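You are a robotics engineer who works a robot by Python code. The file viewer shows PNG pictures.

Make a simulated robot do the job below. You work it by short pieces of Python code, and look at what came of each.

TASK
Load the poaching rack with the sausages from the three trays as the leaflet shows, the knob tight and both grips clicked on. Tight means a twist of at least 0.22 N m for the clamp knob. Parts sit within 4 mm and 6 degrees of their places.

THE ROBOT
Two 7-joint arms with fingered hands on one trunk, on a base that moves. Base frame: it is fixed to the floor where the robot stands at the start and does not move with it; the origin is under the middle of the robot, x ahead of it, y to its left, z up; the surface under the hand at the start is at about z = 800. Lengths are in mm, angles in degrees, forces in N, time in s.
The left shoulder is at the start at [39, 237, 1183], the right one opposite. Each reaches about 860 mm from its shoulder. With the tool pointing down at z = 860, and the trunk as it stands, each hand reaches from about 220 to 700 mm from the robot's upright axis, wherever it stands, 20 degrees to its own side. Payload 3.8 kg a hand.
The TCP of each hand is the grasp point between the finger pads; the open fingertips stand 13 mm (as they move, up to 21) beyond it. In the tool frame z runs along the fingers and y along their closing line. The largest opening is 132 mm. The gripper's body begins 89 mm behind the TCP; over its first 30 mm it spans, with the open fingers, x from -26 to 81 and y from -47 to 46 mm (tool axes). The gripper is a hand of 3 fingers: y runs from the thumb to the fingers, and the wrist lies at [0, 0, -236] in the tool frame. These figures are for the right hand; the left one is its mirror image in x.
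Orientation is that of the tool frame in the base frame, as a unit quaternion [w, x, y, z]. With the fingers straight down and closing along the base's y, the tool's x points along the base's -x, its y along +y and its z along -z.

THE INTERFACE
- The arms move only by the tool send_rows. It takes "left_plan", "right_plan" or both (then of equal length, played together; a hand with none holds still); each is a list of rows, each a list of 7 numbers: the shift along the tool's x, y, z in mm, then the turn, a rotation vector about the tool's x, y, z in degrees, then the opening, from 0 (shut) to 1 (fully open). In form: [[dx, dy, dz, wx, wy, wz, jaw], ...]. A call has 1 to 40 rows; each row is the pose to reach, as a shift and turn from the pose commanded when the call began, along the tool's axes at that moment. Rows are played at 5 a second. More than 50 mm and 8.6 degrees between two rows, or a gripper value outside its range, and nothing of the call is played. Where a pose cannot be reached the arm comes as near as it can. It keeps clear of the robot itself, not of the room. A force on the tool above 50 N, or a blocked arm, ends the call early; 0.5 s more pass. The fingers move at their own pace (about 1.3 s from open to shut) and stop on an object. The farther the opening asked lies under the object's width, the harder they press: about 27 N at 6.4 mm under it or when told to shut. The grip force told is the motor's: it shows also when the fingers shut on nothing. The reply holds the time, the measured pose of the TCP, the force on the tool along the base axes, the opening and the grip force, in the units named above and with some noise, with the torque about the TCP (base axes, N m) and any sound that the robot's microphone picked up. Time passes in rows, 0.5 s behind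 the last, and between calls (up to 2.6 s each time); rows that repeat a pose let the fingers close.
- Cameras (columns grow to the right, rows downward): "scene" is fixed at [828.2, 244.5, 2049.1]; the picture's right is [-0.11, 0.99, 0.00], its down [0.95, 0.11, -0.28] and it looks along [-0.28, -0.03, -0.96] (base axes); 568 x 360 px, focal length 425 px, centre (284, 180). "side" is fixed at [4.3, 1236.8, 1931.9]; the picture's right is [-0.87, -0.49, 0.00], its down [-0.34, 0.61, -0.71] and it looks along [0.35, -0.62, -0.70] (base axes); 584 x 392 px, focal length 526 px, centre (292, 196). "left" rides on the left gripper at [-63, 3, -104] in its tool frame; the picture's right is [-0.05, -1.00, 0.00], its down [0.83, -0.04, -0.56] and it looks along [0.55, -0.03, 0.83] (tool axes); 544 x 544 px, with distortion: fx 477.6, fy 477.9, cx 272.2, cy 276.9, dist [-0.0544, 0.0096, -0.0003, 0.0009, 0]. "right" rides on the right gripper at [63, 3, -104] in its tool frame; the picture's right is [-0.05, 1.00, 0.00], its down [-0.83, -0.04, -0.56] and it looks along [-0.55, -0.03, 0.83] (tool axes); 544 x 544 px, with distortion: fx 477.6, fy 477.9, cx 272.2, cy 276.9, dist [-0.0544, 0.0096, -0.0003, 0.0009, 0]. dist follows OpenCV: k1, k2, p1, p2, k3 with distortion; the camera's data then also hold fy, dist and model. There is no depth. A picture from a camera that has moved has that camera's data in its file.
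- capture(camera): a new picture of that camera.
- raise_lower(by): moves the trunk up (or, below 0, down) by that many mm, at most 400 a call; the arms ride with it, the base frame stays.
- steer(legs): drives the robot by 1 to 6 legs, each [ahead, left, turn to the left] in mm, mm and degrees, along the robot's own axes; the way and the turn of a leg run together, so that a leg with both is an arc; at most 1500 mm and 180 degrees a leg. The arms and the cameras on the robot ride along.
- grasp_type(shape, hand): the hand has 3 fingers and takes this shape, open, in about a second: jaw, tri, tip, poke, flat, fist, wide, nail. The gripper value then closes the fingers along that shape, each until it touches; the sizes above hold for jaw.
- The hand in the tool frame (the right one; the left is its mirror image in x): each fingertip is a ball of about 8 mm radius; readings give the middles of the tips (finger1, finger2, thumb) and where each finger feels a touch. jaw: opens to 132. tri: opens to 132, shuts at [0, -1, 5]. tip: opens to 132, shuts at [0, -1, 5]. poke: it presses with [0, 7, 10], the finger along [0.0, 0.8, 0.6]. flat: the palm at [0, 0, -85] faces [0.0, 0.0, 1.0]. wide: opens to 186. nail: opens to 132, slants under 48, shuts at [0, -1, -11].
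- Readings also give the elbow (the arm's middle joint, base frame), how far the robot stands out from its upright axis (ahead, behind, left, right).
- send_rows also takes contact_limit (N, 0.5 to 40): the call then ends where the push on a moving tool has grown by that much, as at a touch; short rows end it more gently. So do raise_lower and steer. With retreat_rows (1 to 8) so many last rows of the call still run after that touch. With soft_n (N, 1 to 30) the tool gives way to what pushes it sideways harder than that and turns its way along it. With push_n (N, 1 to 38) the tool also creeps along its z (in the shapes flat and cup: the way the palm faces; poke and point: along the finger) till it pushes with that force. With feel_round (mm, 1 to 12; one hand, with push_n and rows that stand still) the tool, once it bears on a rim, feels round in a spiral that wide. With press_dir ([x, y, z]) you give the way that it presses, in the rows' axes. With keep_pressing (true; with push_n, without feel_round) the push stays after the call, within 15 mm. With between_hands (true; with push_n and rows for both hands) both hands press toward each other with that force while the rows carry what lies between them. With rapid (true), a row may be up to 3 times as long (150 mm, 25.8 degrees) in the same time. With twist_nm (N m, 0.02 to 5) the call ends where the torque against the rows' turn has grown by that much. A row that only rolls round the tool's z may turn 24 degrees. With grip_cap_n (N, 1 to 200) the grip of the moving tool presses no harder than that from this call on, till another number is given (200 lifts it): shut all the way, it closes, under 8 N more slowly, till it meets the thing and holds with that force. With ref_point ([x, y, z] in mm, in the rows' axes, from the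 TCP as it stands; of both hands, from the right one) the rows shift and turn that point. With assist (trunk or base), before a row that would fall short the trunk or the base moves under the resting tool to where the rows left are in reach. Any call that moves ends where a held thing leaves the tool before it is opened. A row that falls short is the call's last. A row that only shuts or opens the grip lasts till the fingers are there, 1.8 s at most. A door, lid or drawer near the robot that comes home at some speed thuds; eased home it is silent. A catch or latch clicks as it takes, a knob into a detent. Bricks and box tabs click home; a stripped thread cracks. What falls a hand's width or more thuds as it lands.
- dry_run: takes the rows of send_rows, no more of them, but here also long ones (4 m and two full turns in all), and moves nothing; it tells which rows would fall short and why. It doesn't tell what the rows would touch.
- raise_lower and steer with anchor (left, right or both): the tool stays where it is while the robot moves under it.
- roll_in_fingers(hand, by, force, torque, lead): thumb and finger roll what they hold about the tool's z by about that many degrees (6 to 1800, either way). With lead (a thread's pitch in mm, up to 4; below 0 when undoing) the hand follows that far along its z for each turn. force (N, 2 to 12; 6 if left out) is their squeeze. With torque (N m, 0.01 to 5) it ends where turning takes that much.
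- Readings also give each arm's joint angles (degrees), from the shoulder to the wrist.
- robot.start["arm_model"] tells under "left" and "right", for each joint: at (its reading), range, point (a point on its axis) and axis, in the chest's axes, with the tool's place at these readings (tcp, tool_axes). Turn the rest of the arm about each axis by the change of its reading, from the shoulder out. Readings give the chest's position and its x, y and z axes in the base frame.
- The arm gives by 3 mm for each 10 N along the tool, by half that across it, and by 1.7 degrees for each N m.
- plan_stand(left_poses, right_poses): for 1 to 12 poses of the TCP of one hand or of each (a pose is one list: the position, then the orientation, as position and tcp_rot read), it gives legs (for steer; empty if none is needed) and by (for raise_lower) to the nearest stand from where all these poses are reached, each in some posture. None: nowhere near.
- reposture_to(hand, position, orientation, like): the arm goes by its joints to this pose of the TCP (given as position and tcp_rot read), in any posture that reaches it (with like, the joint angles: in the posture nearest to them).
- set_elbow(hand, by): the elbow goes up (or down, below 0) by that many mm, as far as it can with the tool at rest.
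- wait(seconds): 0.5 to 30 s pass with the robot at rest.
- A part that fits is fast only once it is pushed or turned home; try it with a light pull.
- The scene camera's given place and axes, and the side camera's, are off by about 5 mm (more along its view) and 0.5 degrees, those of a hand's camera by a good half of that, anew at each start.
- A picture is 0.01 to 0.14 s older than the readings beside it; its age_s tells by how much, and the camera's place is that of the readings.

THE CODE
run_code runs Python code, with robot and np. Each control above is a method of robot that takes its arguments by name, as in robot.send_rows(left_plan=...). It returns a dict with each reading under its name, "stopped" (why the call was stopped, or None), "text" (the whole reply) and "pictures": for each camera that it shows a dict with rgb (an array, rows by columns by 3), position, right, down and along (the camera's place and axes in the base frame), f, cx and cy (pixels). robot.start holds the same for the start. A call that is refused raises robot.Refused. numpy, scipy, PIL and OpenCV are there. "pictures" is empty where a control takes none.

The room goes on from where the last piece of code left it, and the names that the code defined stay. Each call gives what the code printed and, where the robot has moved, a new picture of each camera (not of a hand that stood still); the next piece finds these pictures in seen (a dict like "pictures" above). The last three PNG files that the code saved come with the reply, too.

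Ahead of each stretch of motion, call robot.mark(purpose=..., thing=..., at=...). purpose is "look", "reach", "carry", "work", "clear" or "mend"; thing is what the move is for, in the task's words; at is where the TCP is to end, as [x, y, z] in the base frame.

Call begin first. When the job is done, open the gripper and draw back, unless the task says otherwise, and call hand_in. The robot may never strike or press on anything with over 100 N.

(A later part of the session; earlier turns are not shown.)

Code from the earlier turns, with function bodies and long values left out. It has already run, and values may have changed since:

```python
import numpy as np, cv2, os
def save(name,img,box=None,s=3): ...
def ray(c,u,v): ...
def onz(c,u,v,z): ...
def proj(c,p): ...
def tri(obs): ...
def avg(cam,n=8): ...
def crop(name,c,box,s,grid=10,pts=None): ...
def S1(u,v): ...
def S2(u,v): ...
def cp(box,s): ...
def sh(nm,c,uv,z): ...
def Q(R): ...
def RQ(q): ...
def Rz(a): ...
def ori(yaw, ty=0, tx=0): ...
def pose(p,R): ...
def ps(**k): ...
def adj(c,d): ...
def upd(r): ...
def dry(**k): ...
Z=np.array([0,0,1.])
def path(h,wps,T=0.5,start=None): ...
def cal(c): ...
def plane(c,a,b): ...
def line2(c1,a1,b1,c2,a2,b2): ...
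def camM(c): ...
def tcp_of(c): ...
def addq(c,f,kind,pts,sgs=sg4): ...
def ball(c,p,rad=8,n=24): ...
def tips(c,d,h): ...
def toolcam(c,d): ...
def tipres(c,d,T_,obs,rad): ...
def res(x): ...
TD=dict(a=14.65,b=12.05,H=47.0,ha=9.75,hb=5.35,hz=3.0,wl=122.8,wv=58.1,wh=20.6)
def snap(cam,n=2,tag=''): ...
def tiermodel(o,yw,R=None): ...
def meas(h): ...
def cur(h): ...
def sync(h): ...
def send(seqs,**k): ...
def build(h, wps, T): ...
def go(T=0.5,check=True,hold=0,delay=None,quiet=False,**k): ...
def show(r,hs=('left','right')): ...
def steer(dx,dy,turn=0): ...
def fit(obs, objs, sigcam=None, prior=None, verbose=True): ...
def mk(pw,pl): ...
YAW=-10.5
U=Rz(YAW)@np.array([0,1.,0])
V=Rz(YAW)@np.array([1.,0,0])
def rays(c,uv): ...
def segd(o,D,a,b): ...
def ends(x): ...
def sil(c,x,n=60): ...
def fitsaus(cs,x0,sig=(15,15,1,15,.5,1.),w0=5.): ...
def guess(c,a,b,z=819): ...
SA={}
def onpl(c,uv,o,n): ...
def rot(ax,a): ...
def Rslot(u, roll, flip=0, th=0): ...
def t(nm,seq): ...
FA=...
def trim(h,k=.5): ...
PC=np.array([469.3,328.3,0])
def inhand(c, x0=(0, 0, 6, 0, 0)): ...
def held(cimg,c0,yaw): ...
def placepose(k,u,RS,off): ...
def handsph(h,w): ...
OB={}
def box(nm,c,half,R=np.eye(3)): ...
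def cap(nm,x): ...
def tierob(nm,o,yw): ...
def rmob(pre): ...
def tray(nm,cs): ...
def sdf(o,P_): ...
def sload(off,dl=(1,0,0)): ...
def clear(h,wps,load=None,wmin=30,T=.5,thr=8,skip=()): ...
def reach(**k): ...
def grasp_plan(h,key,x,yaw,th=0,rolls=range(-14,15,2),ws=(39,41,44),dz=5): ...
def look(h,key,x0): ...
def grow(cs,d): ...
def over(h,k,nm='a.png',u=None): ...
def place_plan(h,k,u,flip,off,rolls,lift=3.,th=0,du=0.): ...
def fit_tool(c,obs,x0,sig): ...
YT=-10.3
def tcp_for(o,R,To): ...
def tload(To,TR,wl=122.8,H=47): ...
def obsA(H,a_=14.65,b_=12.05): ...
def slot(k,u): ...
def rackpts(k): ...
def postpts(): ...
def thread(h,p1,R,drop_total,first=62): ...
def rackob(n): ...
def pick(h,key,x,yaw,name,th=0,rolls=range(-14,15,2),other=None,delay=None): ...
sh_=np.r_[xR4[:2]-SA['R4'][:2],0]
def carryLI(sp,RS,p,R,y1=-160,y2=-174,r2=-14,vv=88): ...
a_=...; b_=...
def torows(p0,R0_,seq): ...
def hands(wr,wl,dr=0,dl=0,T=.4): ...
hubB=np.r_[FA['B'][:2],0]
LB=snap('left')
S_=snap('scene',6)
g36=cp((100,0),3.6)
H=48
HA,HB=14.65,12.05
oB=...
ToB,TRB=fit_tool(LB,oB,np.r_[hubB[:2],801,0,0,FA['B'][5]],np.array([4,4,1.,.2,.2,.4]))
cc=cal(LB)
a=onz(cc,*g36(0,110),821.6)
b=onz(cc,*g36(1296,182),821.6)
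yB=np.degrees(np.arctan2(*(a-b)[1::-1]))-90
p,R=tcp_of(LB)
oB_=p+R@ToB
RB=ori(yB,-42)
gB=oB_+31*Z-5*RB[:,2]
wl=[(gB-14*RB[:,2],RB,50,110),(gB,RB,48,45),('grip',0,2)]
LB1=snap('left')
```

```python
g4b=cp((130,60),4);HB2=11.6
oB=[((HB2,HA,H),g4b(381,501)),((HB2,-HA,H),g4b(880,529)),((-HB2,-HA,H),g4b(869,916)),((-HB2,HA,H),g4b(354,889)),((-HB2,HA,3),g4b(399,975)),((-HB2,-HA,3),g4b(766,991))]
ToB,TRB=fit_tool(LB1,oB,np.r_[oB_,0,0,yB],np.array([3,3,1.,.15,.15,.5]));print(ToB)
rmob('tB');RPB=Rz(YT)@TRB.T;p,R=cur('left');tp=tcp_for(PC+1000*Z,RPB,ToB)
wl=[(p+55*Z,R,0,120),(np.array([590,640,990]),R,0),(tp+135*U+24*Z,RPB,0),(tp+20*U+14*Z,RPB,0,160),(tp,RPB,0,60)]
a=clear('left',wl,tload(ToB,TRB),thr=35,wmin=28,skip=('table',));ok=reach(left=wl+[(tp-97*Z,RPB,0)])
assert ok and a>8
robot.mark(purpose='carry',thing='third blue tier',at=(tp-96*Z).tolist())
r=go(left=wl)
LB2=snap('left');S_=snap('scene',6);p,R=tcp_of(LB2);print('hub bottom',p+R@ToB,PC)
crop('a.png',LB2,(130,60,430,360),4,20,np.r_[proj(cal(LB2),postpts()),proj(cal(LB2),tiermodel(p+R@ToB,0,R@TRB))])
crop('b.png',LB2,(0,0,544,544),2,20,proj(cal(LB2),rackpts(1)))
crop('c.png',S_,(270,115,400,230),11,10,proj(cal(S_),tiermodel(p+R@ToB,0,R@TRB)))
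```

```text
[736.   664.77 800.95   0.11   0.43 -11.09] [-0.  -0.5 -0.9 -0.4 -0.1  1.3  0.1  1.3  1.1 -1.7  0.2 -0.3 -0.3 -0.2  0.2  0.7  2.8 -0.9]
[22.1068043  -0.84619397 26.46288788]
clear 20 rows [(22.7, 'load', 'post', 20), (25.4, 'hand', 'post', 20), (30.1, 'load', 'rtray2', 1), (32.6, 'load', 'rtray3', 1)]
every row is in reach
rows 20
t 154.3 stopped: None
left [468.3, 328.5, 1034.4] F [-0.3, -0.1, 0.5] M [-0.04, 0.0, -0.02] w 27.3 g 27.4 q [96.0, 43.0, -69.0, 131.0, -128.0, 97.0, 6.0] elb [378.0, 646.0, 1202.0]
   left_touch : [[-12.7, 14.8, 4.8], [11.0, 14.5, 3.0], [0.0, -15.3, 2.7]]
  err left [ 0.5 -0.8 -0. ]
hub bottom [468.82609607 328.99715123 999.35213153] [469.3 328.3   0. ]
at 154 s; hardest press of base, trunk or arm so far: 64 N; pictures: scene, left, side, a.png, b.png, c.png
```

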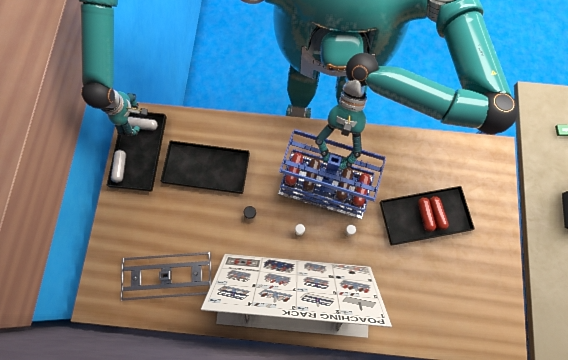

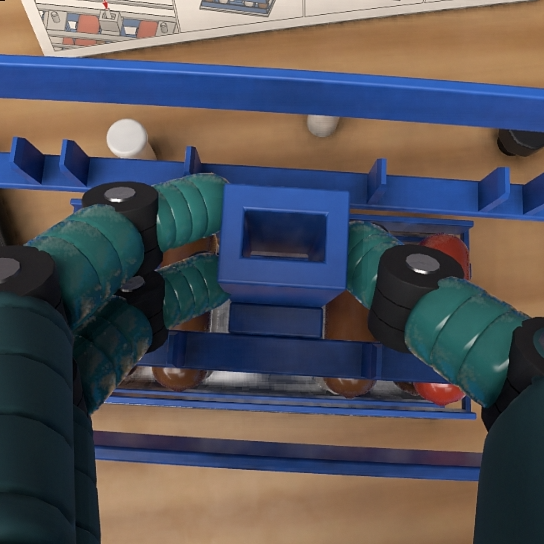

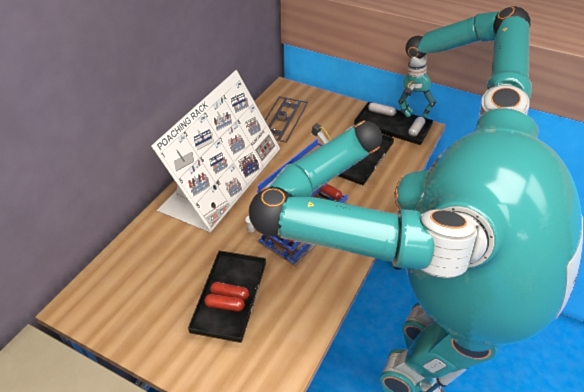

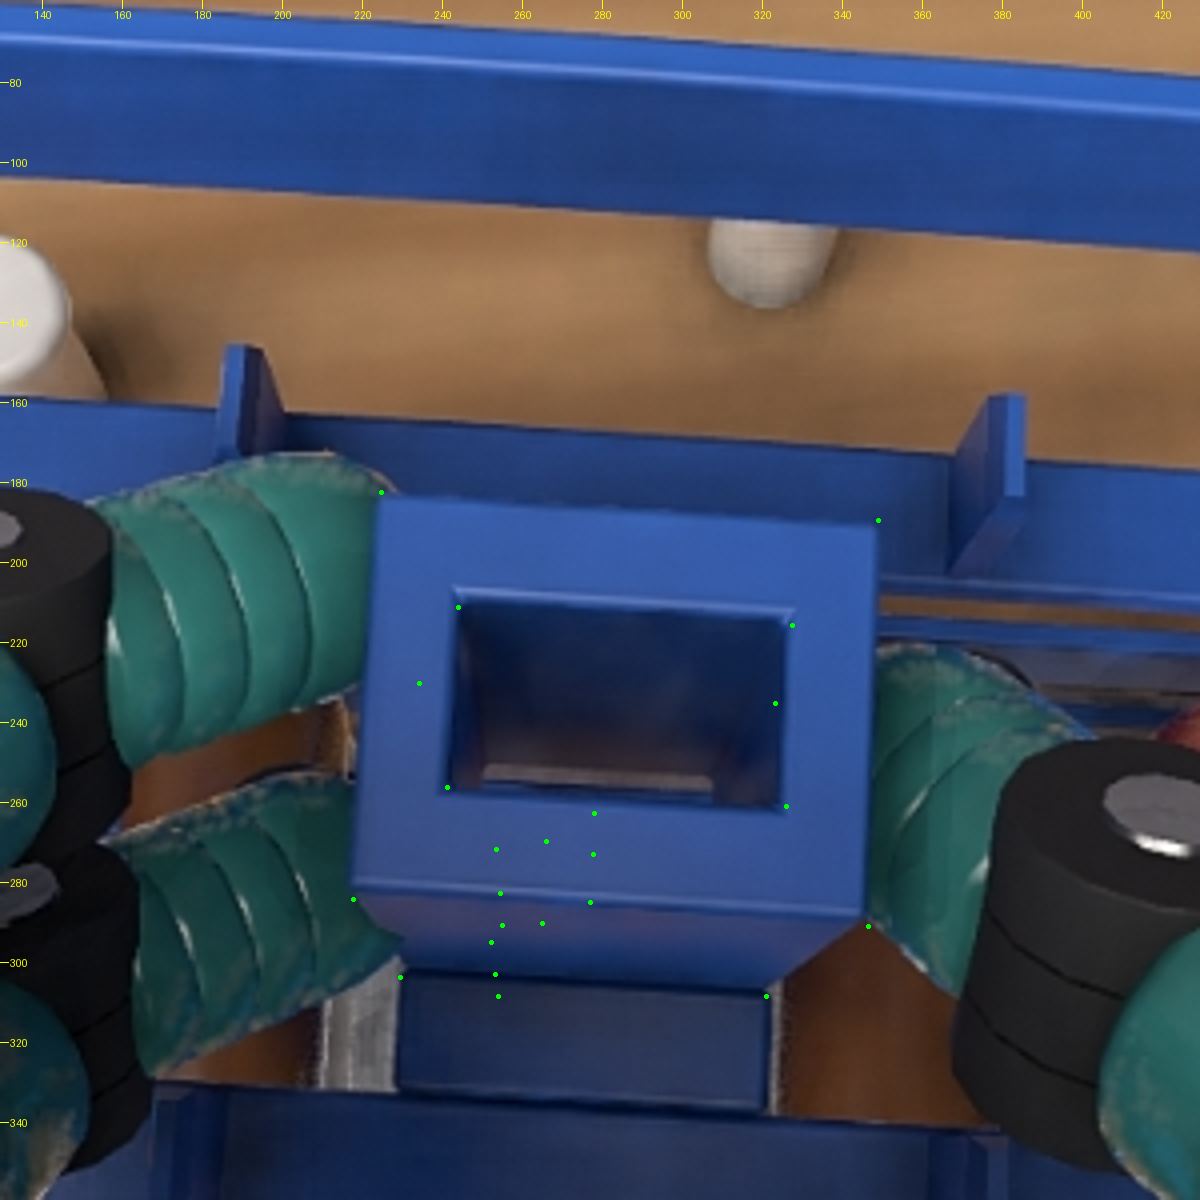

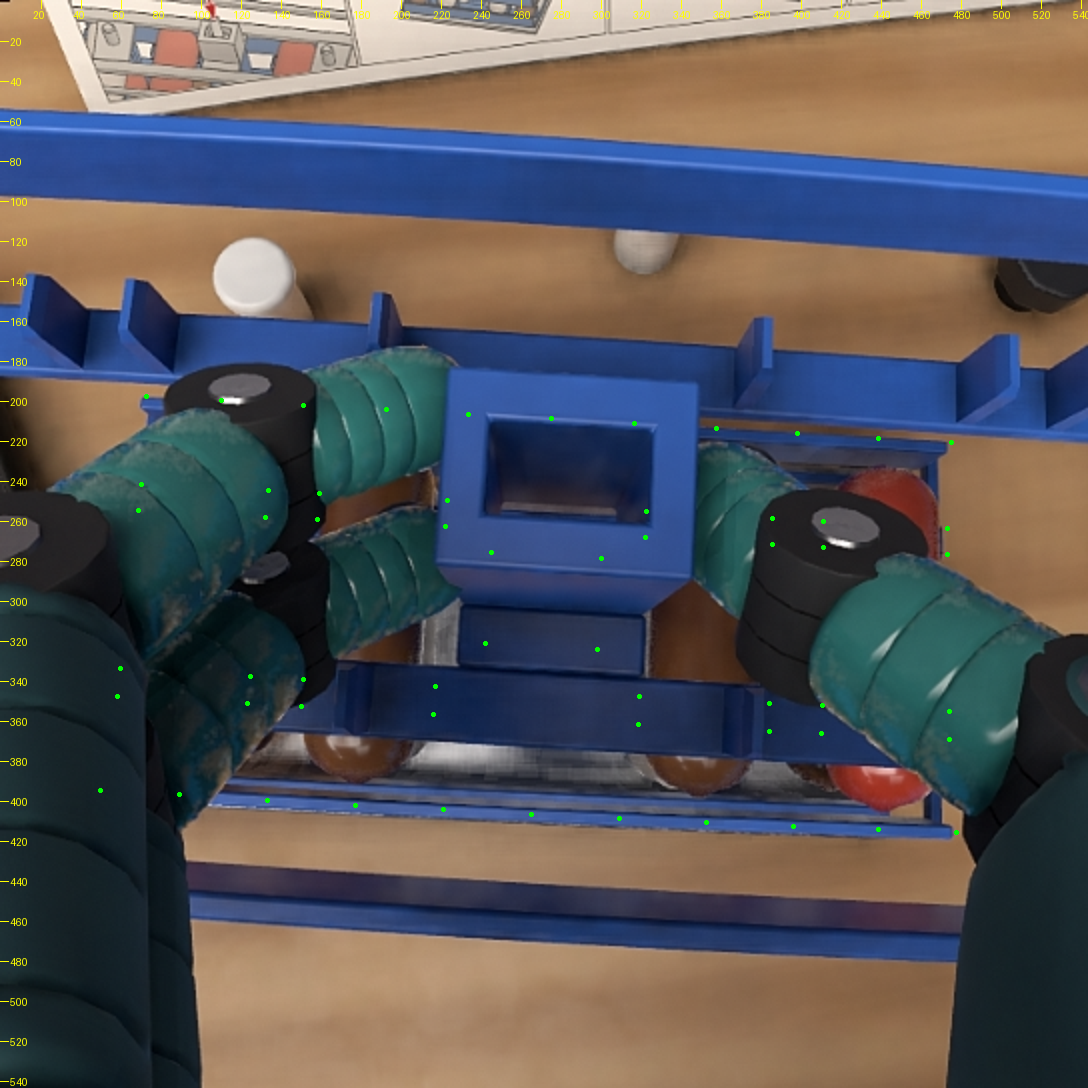

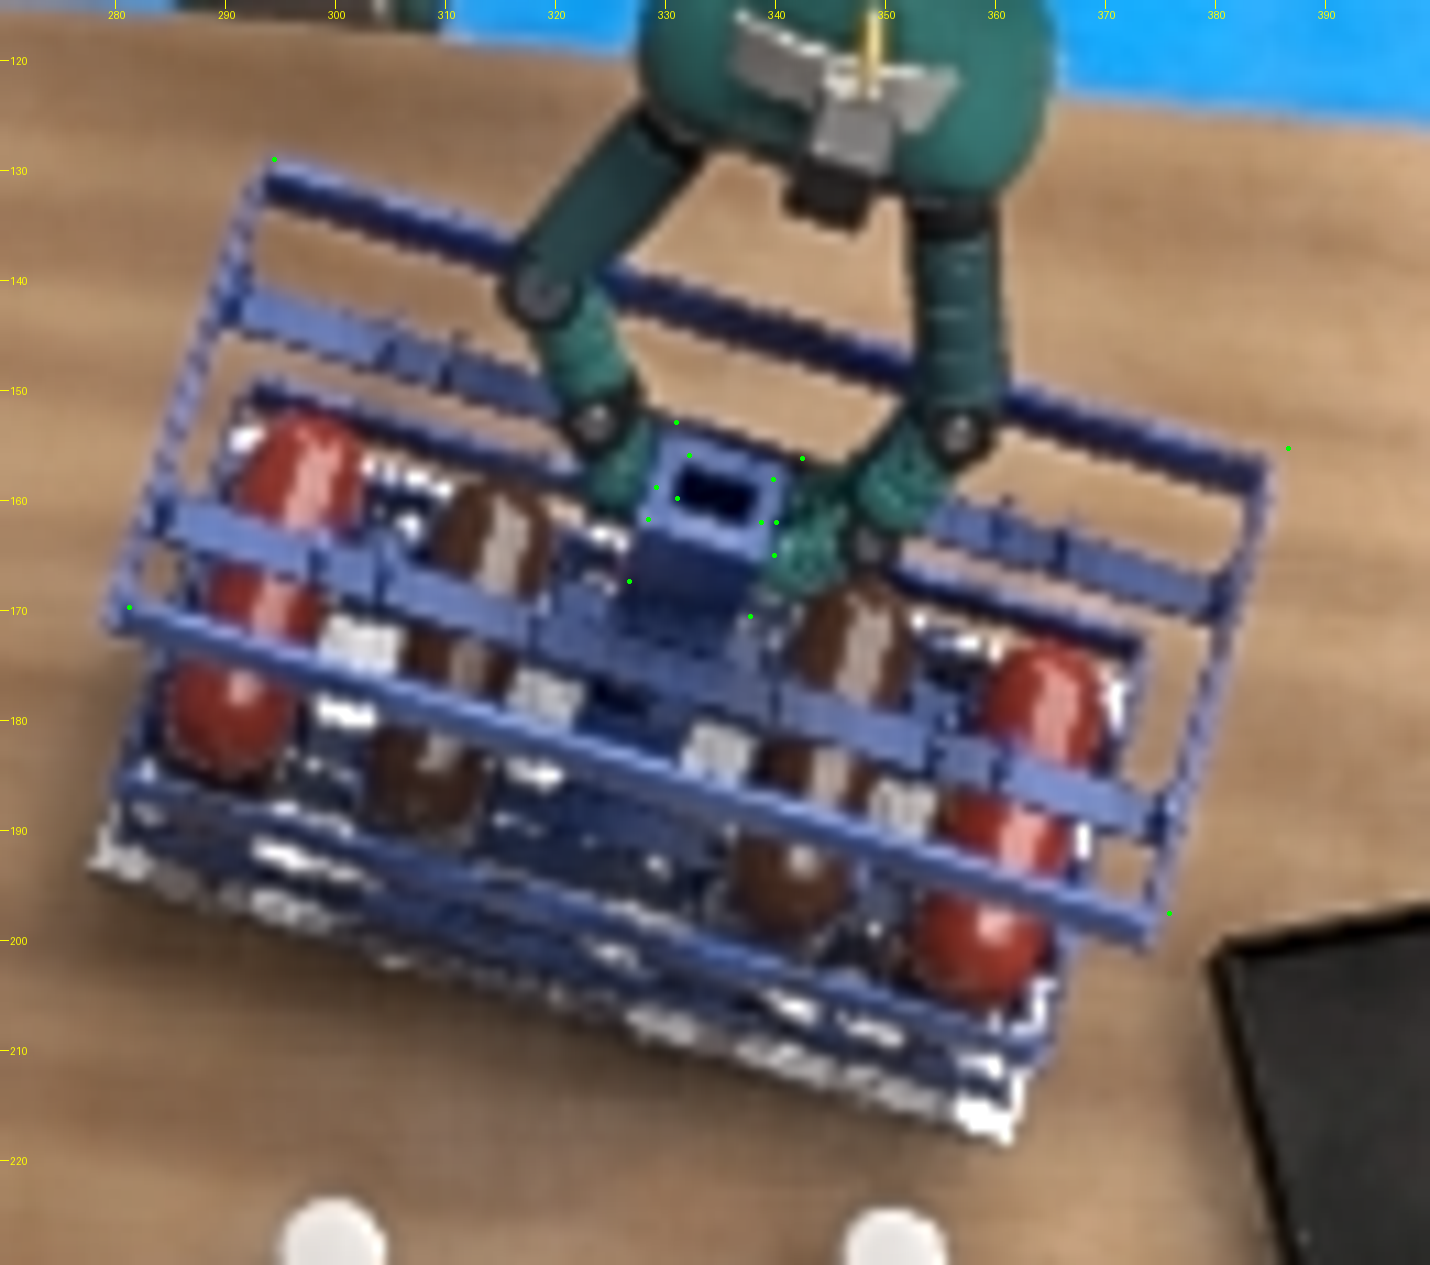

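```python
p,R=cur('left');p1=p-.6*V+1.0*U
r=thread('left',p1,R,1000-904)
LB3=snap('left');p,R=tcp_of(LB3);print('hub bottom',p+R@ToB)
crop('a.png',LB3,(0,0,544,544),2,20,proj(cal(LB3),rackpts(2)))
```

```text
rows 14
t 157.4 stopped: None
left [467.1, 329.5, 971.4] F [-0.6, -1.5, 0.2] M [-0.04, -0.01, 0.03] w 27.3 g 26.8 q [90.0, 42.0, -76.0, 131.0, -138.0, 94.0, 8.0] elb [377.0, 650.0, 1162.0]
   left_touch : [[-11.9, 14.0, 4.4], [11.9, 13.9, 4.0], [-0.1, -16.6, 3.0]]
  err left [-0.3 -0.9 -1. ]
rows 4
t 158.5 stopped: None
left [467.0, 328.9, 945.6] F [-0.1, -1.6, 0.1] M [-0.04, -0.01, 0.01] w 27.3 g 26.8 q [88.0, 40.0, -79.0, 130.0, -143.0, 93.0, 9.0] elb [375.0, 648.0, 1148.0]
   left_touch : [[-12.5, 13.8, 5.2], [11.6, 15.5, 3.8], [-0.4, -14.9, 2.3]]
  err left [-0.4 -1.5 -2.8]
rows 9
t 160.3 stopped: stopped in row 6 (left hand): the force on the tool changed by as much as was asked; the commanded pose now lies on the row's line, as far along as the tool got
left [467.8, 329.5, 939.5] F [0.5, 0.1, 1.2] M [0.01, 0.01, 0.0] w 27.3 g 27.0 q [87.0, 40.0, -80.0, 130.0, -144.0, 93.0, 9.0] elb [372.0, 647.0, 1144.0]
   left_touch : [[-11.1, 14.7, 4.9], [11.8, 15.1, 3.5], [0.0, -15.3, 2.7]]
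   stopped in row 6 (left hand) : the force on the tool changed by as much as was asked; the commanded pose now lies on the row's line, as far along as the tool got
  err left [0. 0. 0.]
hub bottom [466.96242945 329.62878283 905.60551633]
at 160 s; hardest press of base, trunk or arm so far: 64 N; pictures: scene, left, side, a.png
```

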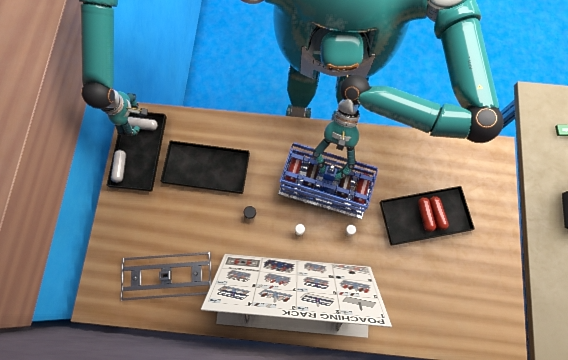

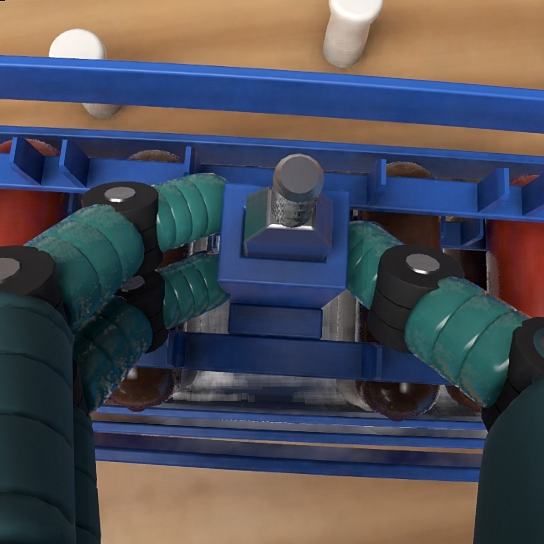

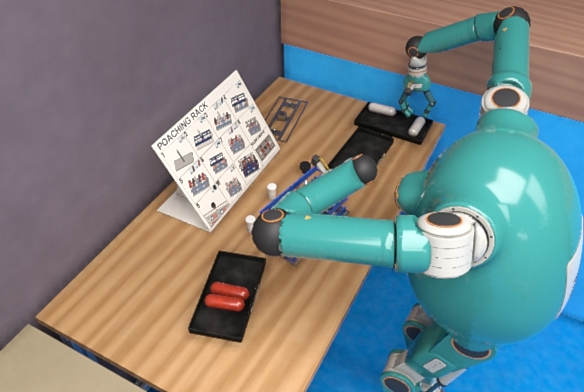

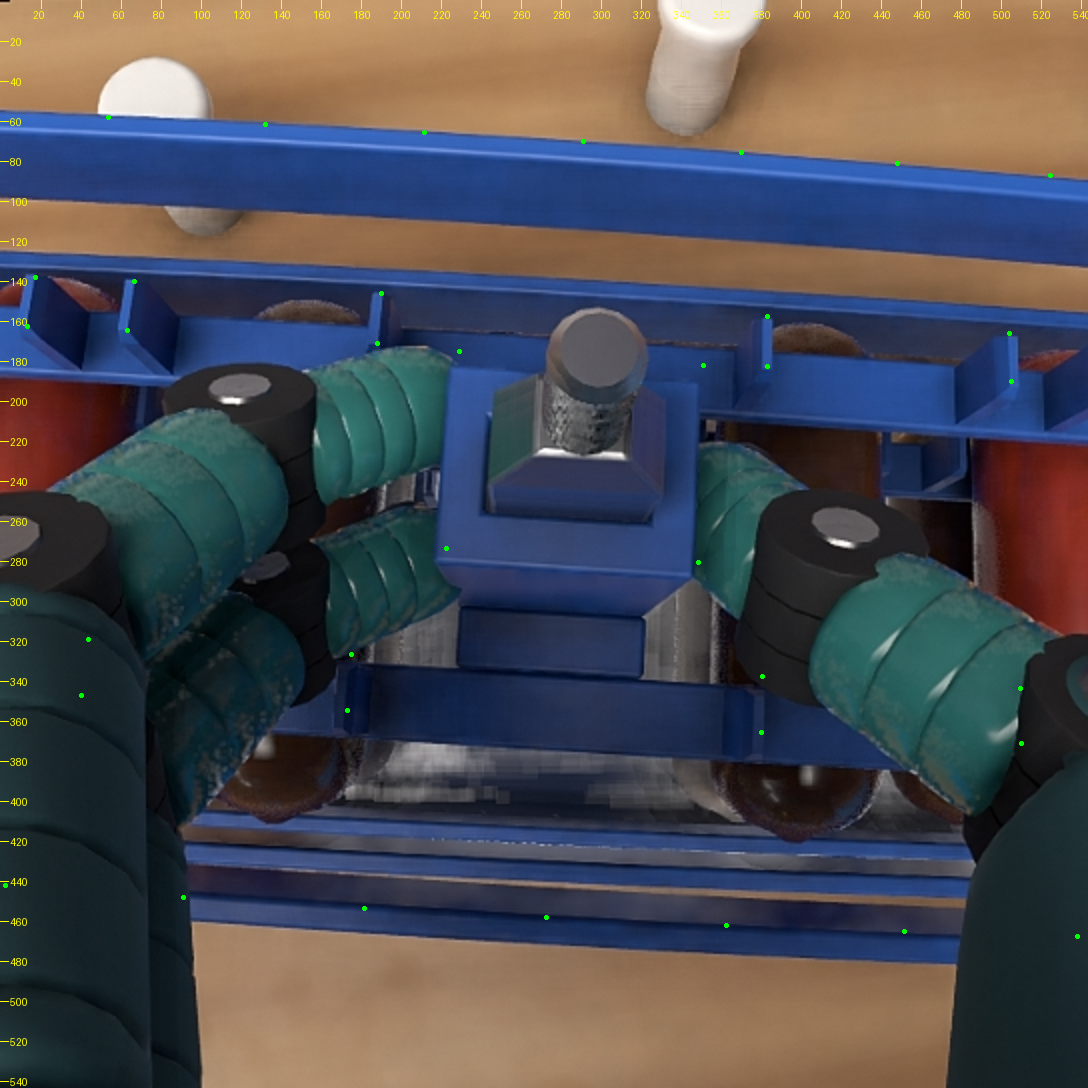

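```python
HH=48.0;rackob(3)
S_=snap('scene',6)
for k in('R2','R3'):
    x0=SA[k].copy();x0[:3]-=sh_*.5;x,e,n=fitsaus([S_],x0,(8,8,.3,5,.1,.3),w0=4);x[:3]+=sh_*.5;x[2]=820.3;x[4]=16.5;x[5]=35.3;print(k,x.round(1),e,n);SA[k]=x;cap(k,x)
def lean_grasp(x,yaw,roll,dz,sh=0):
    R=ori(yaw)@rot([1,0,0],roll);return np.array(x[:3])-dz*R[:,2]+sh*R[:,1],R
g,RW=lean_grasp(SA['R3'],SA['R3'][3],30,12.5);print(RW[:,2])
p,R=cur('left')
wl=[('grip',48,2),(p-22*V+26*Z,ori(YAW,-36),48,110),(p-45*V+62*Z,ori(YAW,-20),48,150),(p-30*V+130*U+75*Z,ori(0,-5),44),(g-52*RW[:,2]+np.array([-5,-25,50]),RW,38),(g-48*RW[:,2],RW,38,140)]
a=clear('left',wl,T=.4,thr=20,wmin=29);ok=reach(left=wl)
if ok:
    robot.mark(purpose='reach',thing='red sausage',at=g.tolist())
    r=go(left=wl,T=.4)
    ci=snap('left');xs={}
    for k in('R2','R3'):
        xs[k],e,n=fitsaus([ci],SA[k],(6,6,1.,6,.1,.2),w0=4);print(k,xs[k].round(1),e,n)
    crop('a.png',ci,(0,0,544,400),2.2,20,np.r_[sil(cal(ci),xs['R2'])[0],sil(cal(ci),xs['R3'])[0]])
```

```text
R2 [524.7 629.5 820.3  15.6  16.5  35.3] 0.3357743013924732 57
R3 [516.9 664.  820.3  18.7  16.5  35.3] 0.3014153382558522 34
[ 0.16048844 -0.47354351 -0.8660254 ]
clear 19 rows [(-1.3, 'hand', 'T2 hub', 1), (4.3, 'hand', 'post', 1), (5.4, 'hand', 'T2 pin-1_29', 1), (15.4, 'hand', 'T2 pin1_-29', 2), (15.8, 'hand', 'T2 pin1_29', 1), (16.8, 'hand', 'T2 rail-1', 2), (17.4, 'hand', 'T2 pin-1_-29', 1), (17.7, 'hand', 'T1 hub', 1), (19.8, 'hand', 'T2 pin-1_68', 1)]
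every row is in reach
rows 19
t 165.3 stopped: None
left [505.0, 693.4, 869.5] F [0.9, -0.6, 0.4] M [0.01, -0.02, 0.01] w 37.1 g 0.0 q [48.0, 83.0, -48.0, 87.0, -64.0, 62.0, -67.0] elb [185.0, 852.0, 1147.0]
  err left [-2.2  0.7 -3.2]
R2 [524.4 630.5 820.1  15.5  16.5  35.3] 0.3127815699800074 32
R3 [516.2 665.6 820.1  19.4  16.5  35.3] 0.2768663884269884 60
at 165 s; hardest press of base, trunk or arm so far: 64 N; pictures: scene, left, side, a.png
```

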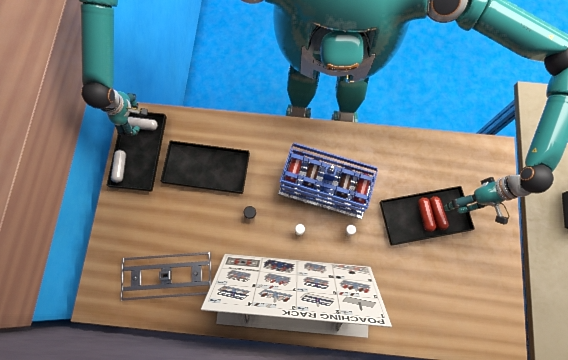

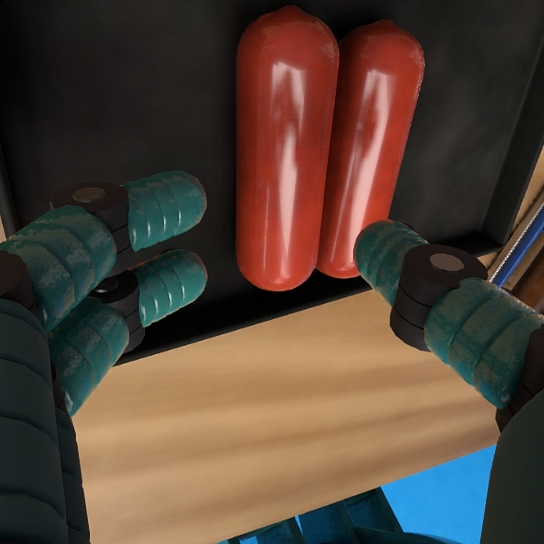

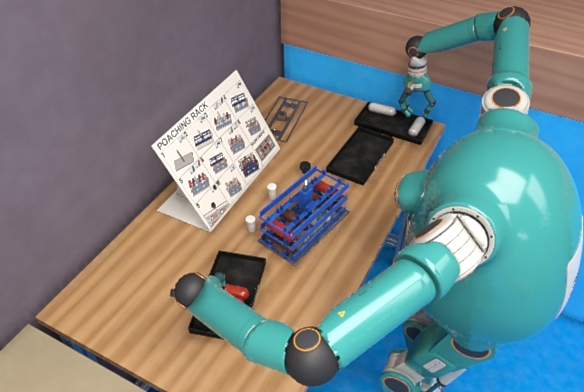

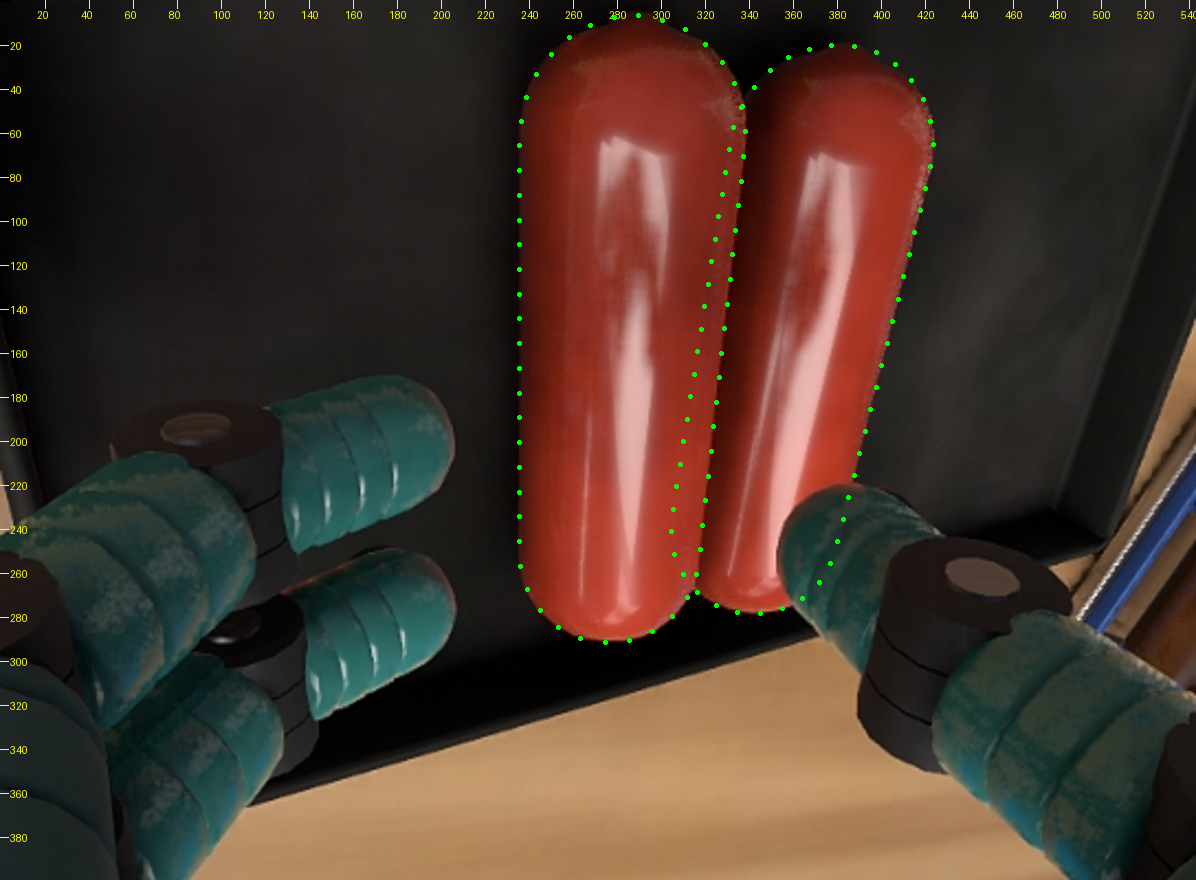

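```python
for k in xs: SA[k]=xs[k];cap(k,xs[k])
trim('left',.7)
for dz,sh in((10,1),(11,1.5),(12,1.5),(12,2.5)):
    g,RW=lean_grasp(SA['R3'],SA['R3'][3],30,dz,sh);S_h=handsph('left',37.1);S_h[30:45,2]-=1.3;P_=g+S_h[:,:3]@RW.T
    print(dz,sh,{k:round((sdf(OB[k],P_)-S_h[:,3]).min(),1) for k in('R2','R3','rtray1')},round((P_[:,2]-S_h[:,3]).min()-803.7,1))
g,RW=lean_grasp(SA['R3'],SA['R3'][3],30,10.5,1.2)
r=go(left=[(g,RW,38,25)],T=.2,contact_limit=3)
ci=snap('left');print(RW.T@(SA['R3'][:3]-tcp_of(ci)[0]))
r=go(left=[('grip',0,2)],grip_cap_n=12,hold=1)
offL,dlL,xx=held(snap('left'),SA['R3'][:3],SA['R3'][3])
```

```text
10 1 {'R2': np.float64(0.0), 'R3': np.float64(1.6), 'rtray1': np.float64(15.6)} -1.7
11 1.5 {'R2': np.float64(1.1), 'R3': np.float64(1.4), 'rtray1': np.float64(15.6)} -1.1
12 1.5 {'R2': np.float64(2.1), 'R3': np.float64(1.7), 'rtray1': np.float64(16.0)} -0.2
12 2.5 {'R2': np.float64(2.3), 'R3': np.float64(0.7), 'rtray1': np.float64(15.1)} -0.7
rows 11
t 168.5 stopped: stopped in row 11 (left hand): the force on the tool changed by as much as was asked; the commanded pose now lies on the row's line, as far along as the tool got
left [516.3, 670.8, 831.8] F [0.0, 0.0, 0.2] M [-0.02, 0.02, 0.04] w 38.9 g 0.1 q [47.0, 78.0, -50.0, 86.0, -68.0, 58.0, -65.0] elb [196.0, 841.0, 1126.0]
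   stopped in row 11 (left hand) : the force on the tool changed by as much as was asked; the commanded pose now lies on the row's line, as far along as the tool got
  err left [0. 0. 0.]
[ 1.26410752  0.63324033 12.49902126]
rows 3
t 169.8 stopped: None
left [515.7, 673.0, 831.4] F [-0.6, 0.0, 0.5] M [-0.06, -0.01, 0.0] w 26.9 g 4.9 q [47.0, 78.0, -50.0, 86.0, -68.0, 58.0, -65.0] elb [195.0, 841.0, 1123.0]
   left_mean force : [-0.14, -0.02, 0.77]
   left_touch : [[-12.1, 16.3, 8.7], [10.1, 15.7, 7.8], [0.8, -16.3, 7.6]]
   right_mean force : [-0.13, 0.09, -0.2]
  err left [-0.6  2.2 -0.4]
held [516.  663.4 821.4  19.6  16.5  35.3] 0.28 52 tool [ 1.2 -1.1 13.5] [ 1.    -0.005  0.003]
at 170 s; hardest press of base, trunk or arm so far: 64 N; pictures: scene, left, side
```

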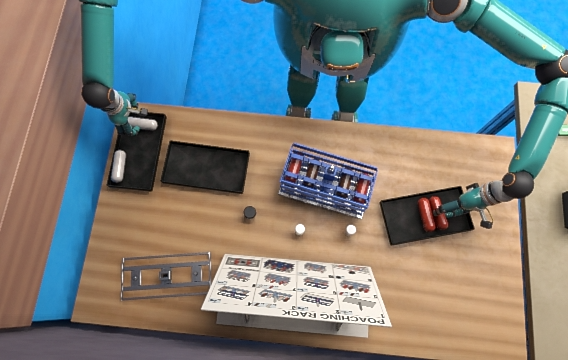

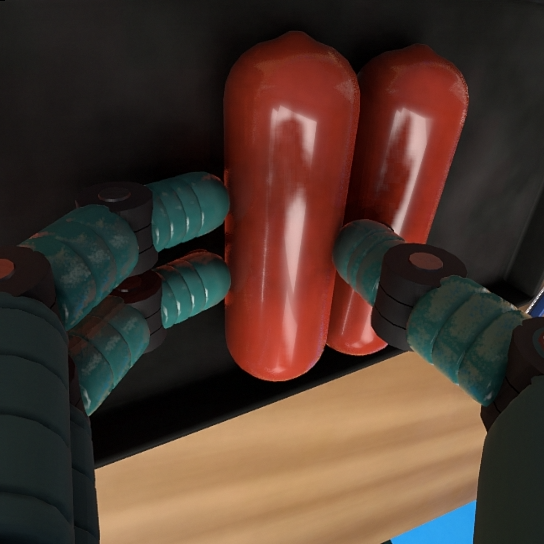

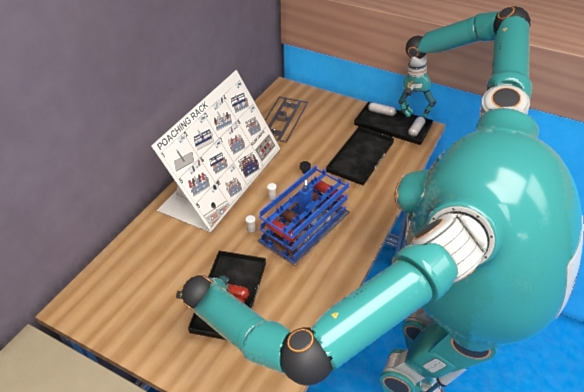

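```python
trim('left',.5);p,R=cur('left');c0=p+R@offL;yw=xx[3]
side=Rz(yw)@np.array([0,1.,0]);c1=c0+24*side;c1[2]=c0[2]
R1_=ori(yw)@rot([1,0,0],8)
g1=c1-R1_@offL;g2=c1-R1_@np.array([0,0,4.5]);g2[2]-=0.5
robot.mark(purpose='mend',thing='red sausage',at=g2.tolist())
wl=[(c0+4*side+2.5*Z-R@offL,R,0,30),(g1+2.5*Z-3*side,R1_,0,40),(g1,R1_,0,20),('grip',38,2),(g2,R1_,38,40),('grip',0,2)]
r=go(left=wl,T=.3,grip_cap_n=12,hold=1)
offL,dlL,xx=held(snap('left'),np.r_[c1[:2],820.5],yw)
```

```text
rows 15
t 174.2 stopped: None
left [507.3, 686.9, 824.0] F [-0.7, -0.1, -0.2] M [0.03, 0.0, -0.02] w 28.5 g 12.1 q [59.0, 76.0, -60.0, 91.0, -90.0, 69.0, -44.0] elb [229.0, 828.0, 1137.0]
   left_mean force : [-0.04, -0.12, -0.02]
   left_touch : [[-11.1, 15.7, 5.2], [11.8, 16.7, 5.2], [-0.3, -16.7, 3.0]]
   right_mean force : [-0.08, 0.12, -0.02]
  err left [-1.5 -0.  -0.7]
held [508.1 687.1 820.1  18.8  16.5  35.3] 0.27 53 tool [-1.1 -1.2  2.7] [ 1.     0.017 -0.004]
at 174 s; hardest press of base, trunk or arm so far: 64 N; pictures: scene, left, side
```

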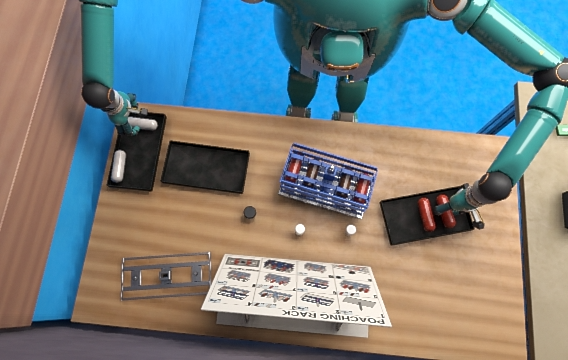

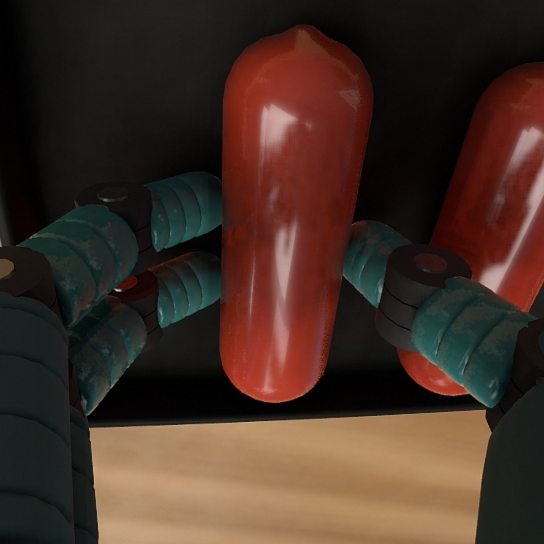

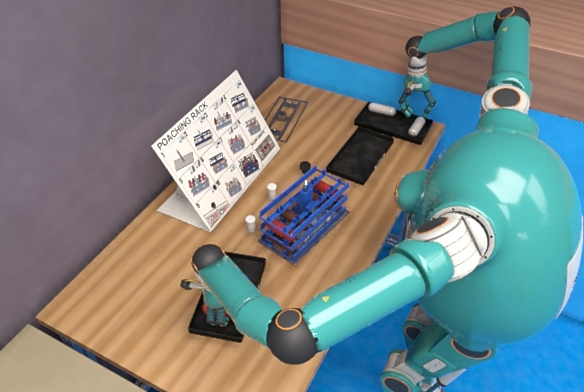

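```python
OB.pop('R3',None);oL=offL*[.3,1,1]
for ro in(22,24,26,28,30): place_plan('left',2,48.8,0,oL,[ro],lift=4.5,du=.8)
RSL,spL=place_plan('left',2,48.8,0,oL,[26],lift=4.5,du=.8)
p,R=cur('left')
wl=[(p+60*Z,R,0,130),(spL+170*U+62*Z,rot(V,-18)@ori(-2),0),(spL+25*U+58*Z,RSL,0,170),(spL+32*Z,RSL,0,110)];fin=[(spL+4.5*Z,RSL,0,25),('grip',35.5,2)]
a=clear('left',wl+fin,sload(offL,dlL),thr=15,skip=('table','rtray','R2'));ok=reach(left=wl+fin)
assert ok
robot.mark(purpose='carry',thing='red sausage',at=spL.tolist())
r=go(left=wl);ci=over('left',2)
```

```text
place clear -0.8 roll 22 (T2 hub)
place clear 0.1 roll 24 (T2 hub)
place clear 1.1 roll 26 (T2 pin-1_83)
place clear 1.0 roll 28 (T2 pin-1_83)
place clear 1.0 roll 30 (T2 pin-1_83)
place clear 1.1 roll 26 (T2 pin-1_83)
clear 23 rows [(0.4, 'load', 'T2 pin-1_68', 21), (0.8, 'hand', 'T2 hub', 22), (1.0, 'hand', 'T2 pin-1_83', 22), (1.3, 'load', 'T2 pin1_68', 21), (1.7, 'hand', 'T2 pin-1_68', 18), (1.7, 'hand', 'T2 pin1_83', 22), (1.9, 'load', 'T2 pin1_29', 21), (2.4, 'hand', 'T2 pin1_68', 22), (2.8, 'load', 'T2 pin-1_29', 21), (3.0, 'load', 'T2 wall1', 21)]
every row is in reach
rows 15
t 177.6 stopped: None
left [478.2, 377.4, 955.6] F [-1.0, -1.4, -0.4] M [-0.01, 0.0, 0.0] w 28.9 g 11.9 q [76.0, 53.0, -56.0, 102.0, -81.0, 77.0, -39.0] elb [334.0, 729.0, 1136.0]
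   left_touch : [[-11.3, 16.1, 5.4], [11.6, 15.6, 4.9], [0.8, -16.7, 2.6]]
  err left [-0.2 -2.  -2.2]
at 178 s; hardest press of base, trunk or arm so far: 64 N; pictures: scene, left, side, a.png
```

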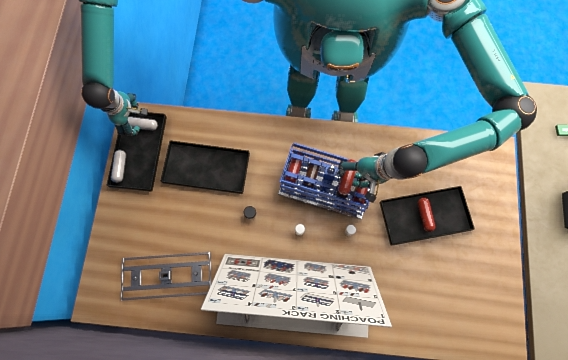

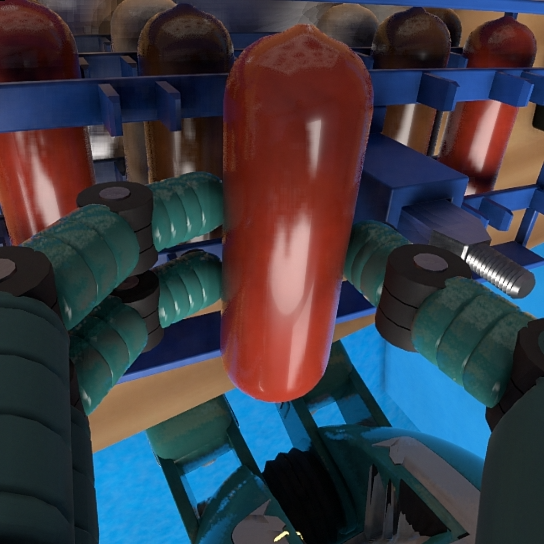

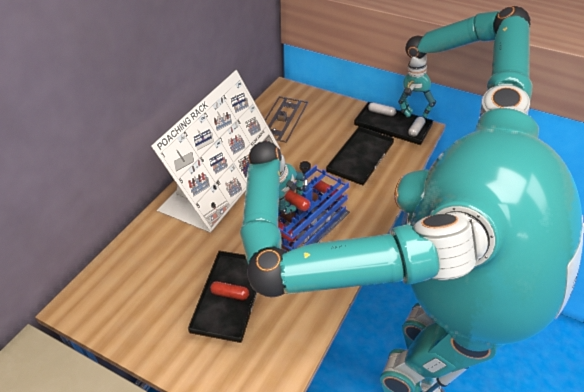

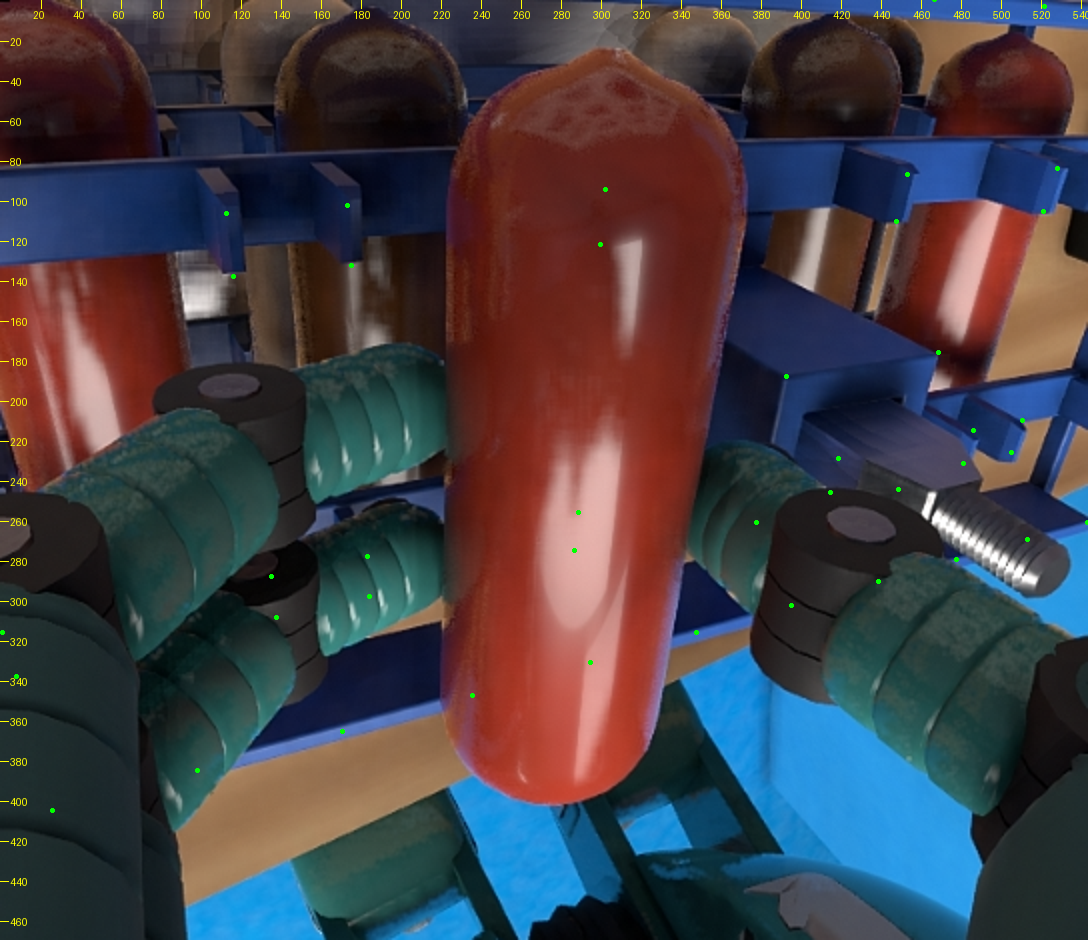

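```python
trim('left',.7)
RSL,spL=place_plan('left',2,48.8,0,oL,[29],lift=5,du=.5)
r=go(left=[(spL+5*Z,RSL,0,25),('grip',35.5,2)],T=0.2,contact_limit=5)
ci=over('left',2,u=48.8);cap('s2LI',np.r_[slot(2,48.8),YAW,16.5,35.3])
S_=snap('scene',4)
x,e,n=fitsaus([S_],guess(S_,(424,198),(430,231)),(8,8,.3,8,.2,.3),w0=5);x[:3]+=sh_*.5;x[2]=820.3;x[4]=16.5;x[5]=35.3;print(x.round(1),e,n);SA['R2']=x
g,RW,w=grasp_plan('left','R2',x,x[3],ws=(44,))
p,R=cur('left')
wl=[(p-28*R[:,2],R,40,70),(p-55*R[:,2]+25*U+12*Z,R,42,150),(p+170*U+50*Z,ori(0),45),(g+np.array([-5,-20,95]),RW,45),(g-52*RW[:,2],RW,45,140)]
a=clear('left',wl,T=.4,thr=15);ok=reach(left=wl)
```

```text
place clear 1.0 roll 29 (T2 pin-1_83)
rows 9
t 180.3 stopped: None
left [479.0, 380.9, 929.9] F [0.3, 0.3, -0.1] M [0.03, 0.01, -0.02] w 35.2 g 0.1 q [72.0, 53.0, -56.0, 101.0, -82.0, 74.0, -42.0] elb [324.0, 732.0, 1117.0]
   left_mean force : [0.04, -0.05, 0.39]
   right_mean force : [0.32, 0.12, 0.18]
  err left [ 0.6  1.7 -0.7]
[524.6 629.  820.3  15.   16.5  35.3] 0.40757844679402855 56
grasp R2 clear 6.0 roll 0 open 44 shift 0
clear 14 rows [(1.2, 'hand', 'T2 pin-1_83', 1), (1.3, 'hand', 's2LI', 1), (1.8, 'hand', 'T2 pin1_83', 1), (2.3, 'hand', 'T2 pin-1_68', 1), (2.4, 'hand', 'T2 hub', 1), (2.9, 'hand', 'T2 pin1_68', 1), (3.4, 'hand', 'T2 rail-1', 1), (4.0, 'hand', 'T2 rail1', 1), (7.3, 'hand', 'post', 1), (11.2, 'hand', 'T2 pin-1_121', 1)]
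every row is in reach
at 180 s; hardest press of base, trunk or arm so far: 64 N; pictures: scene, left, side, a.png
```

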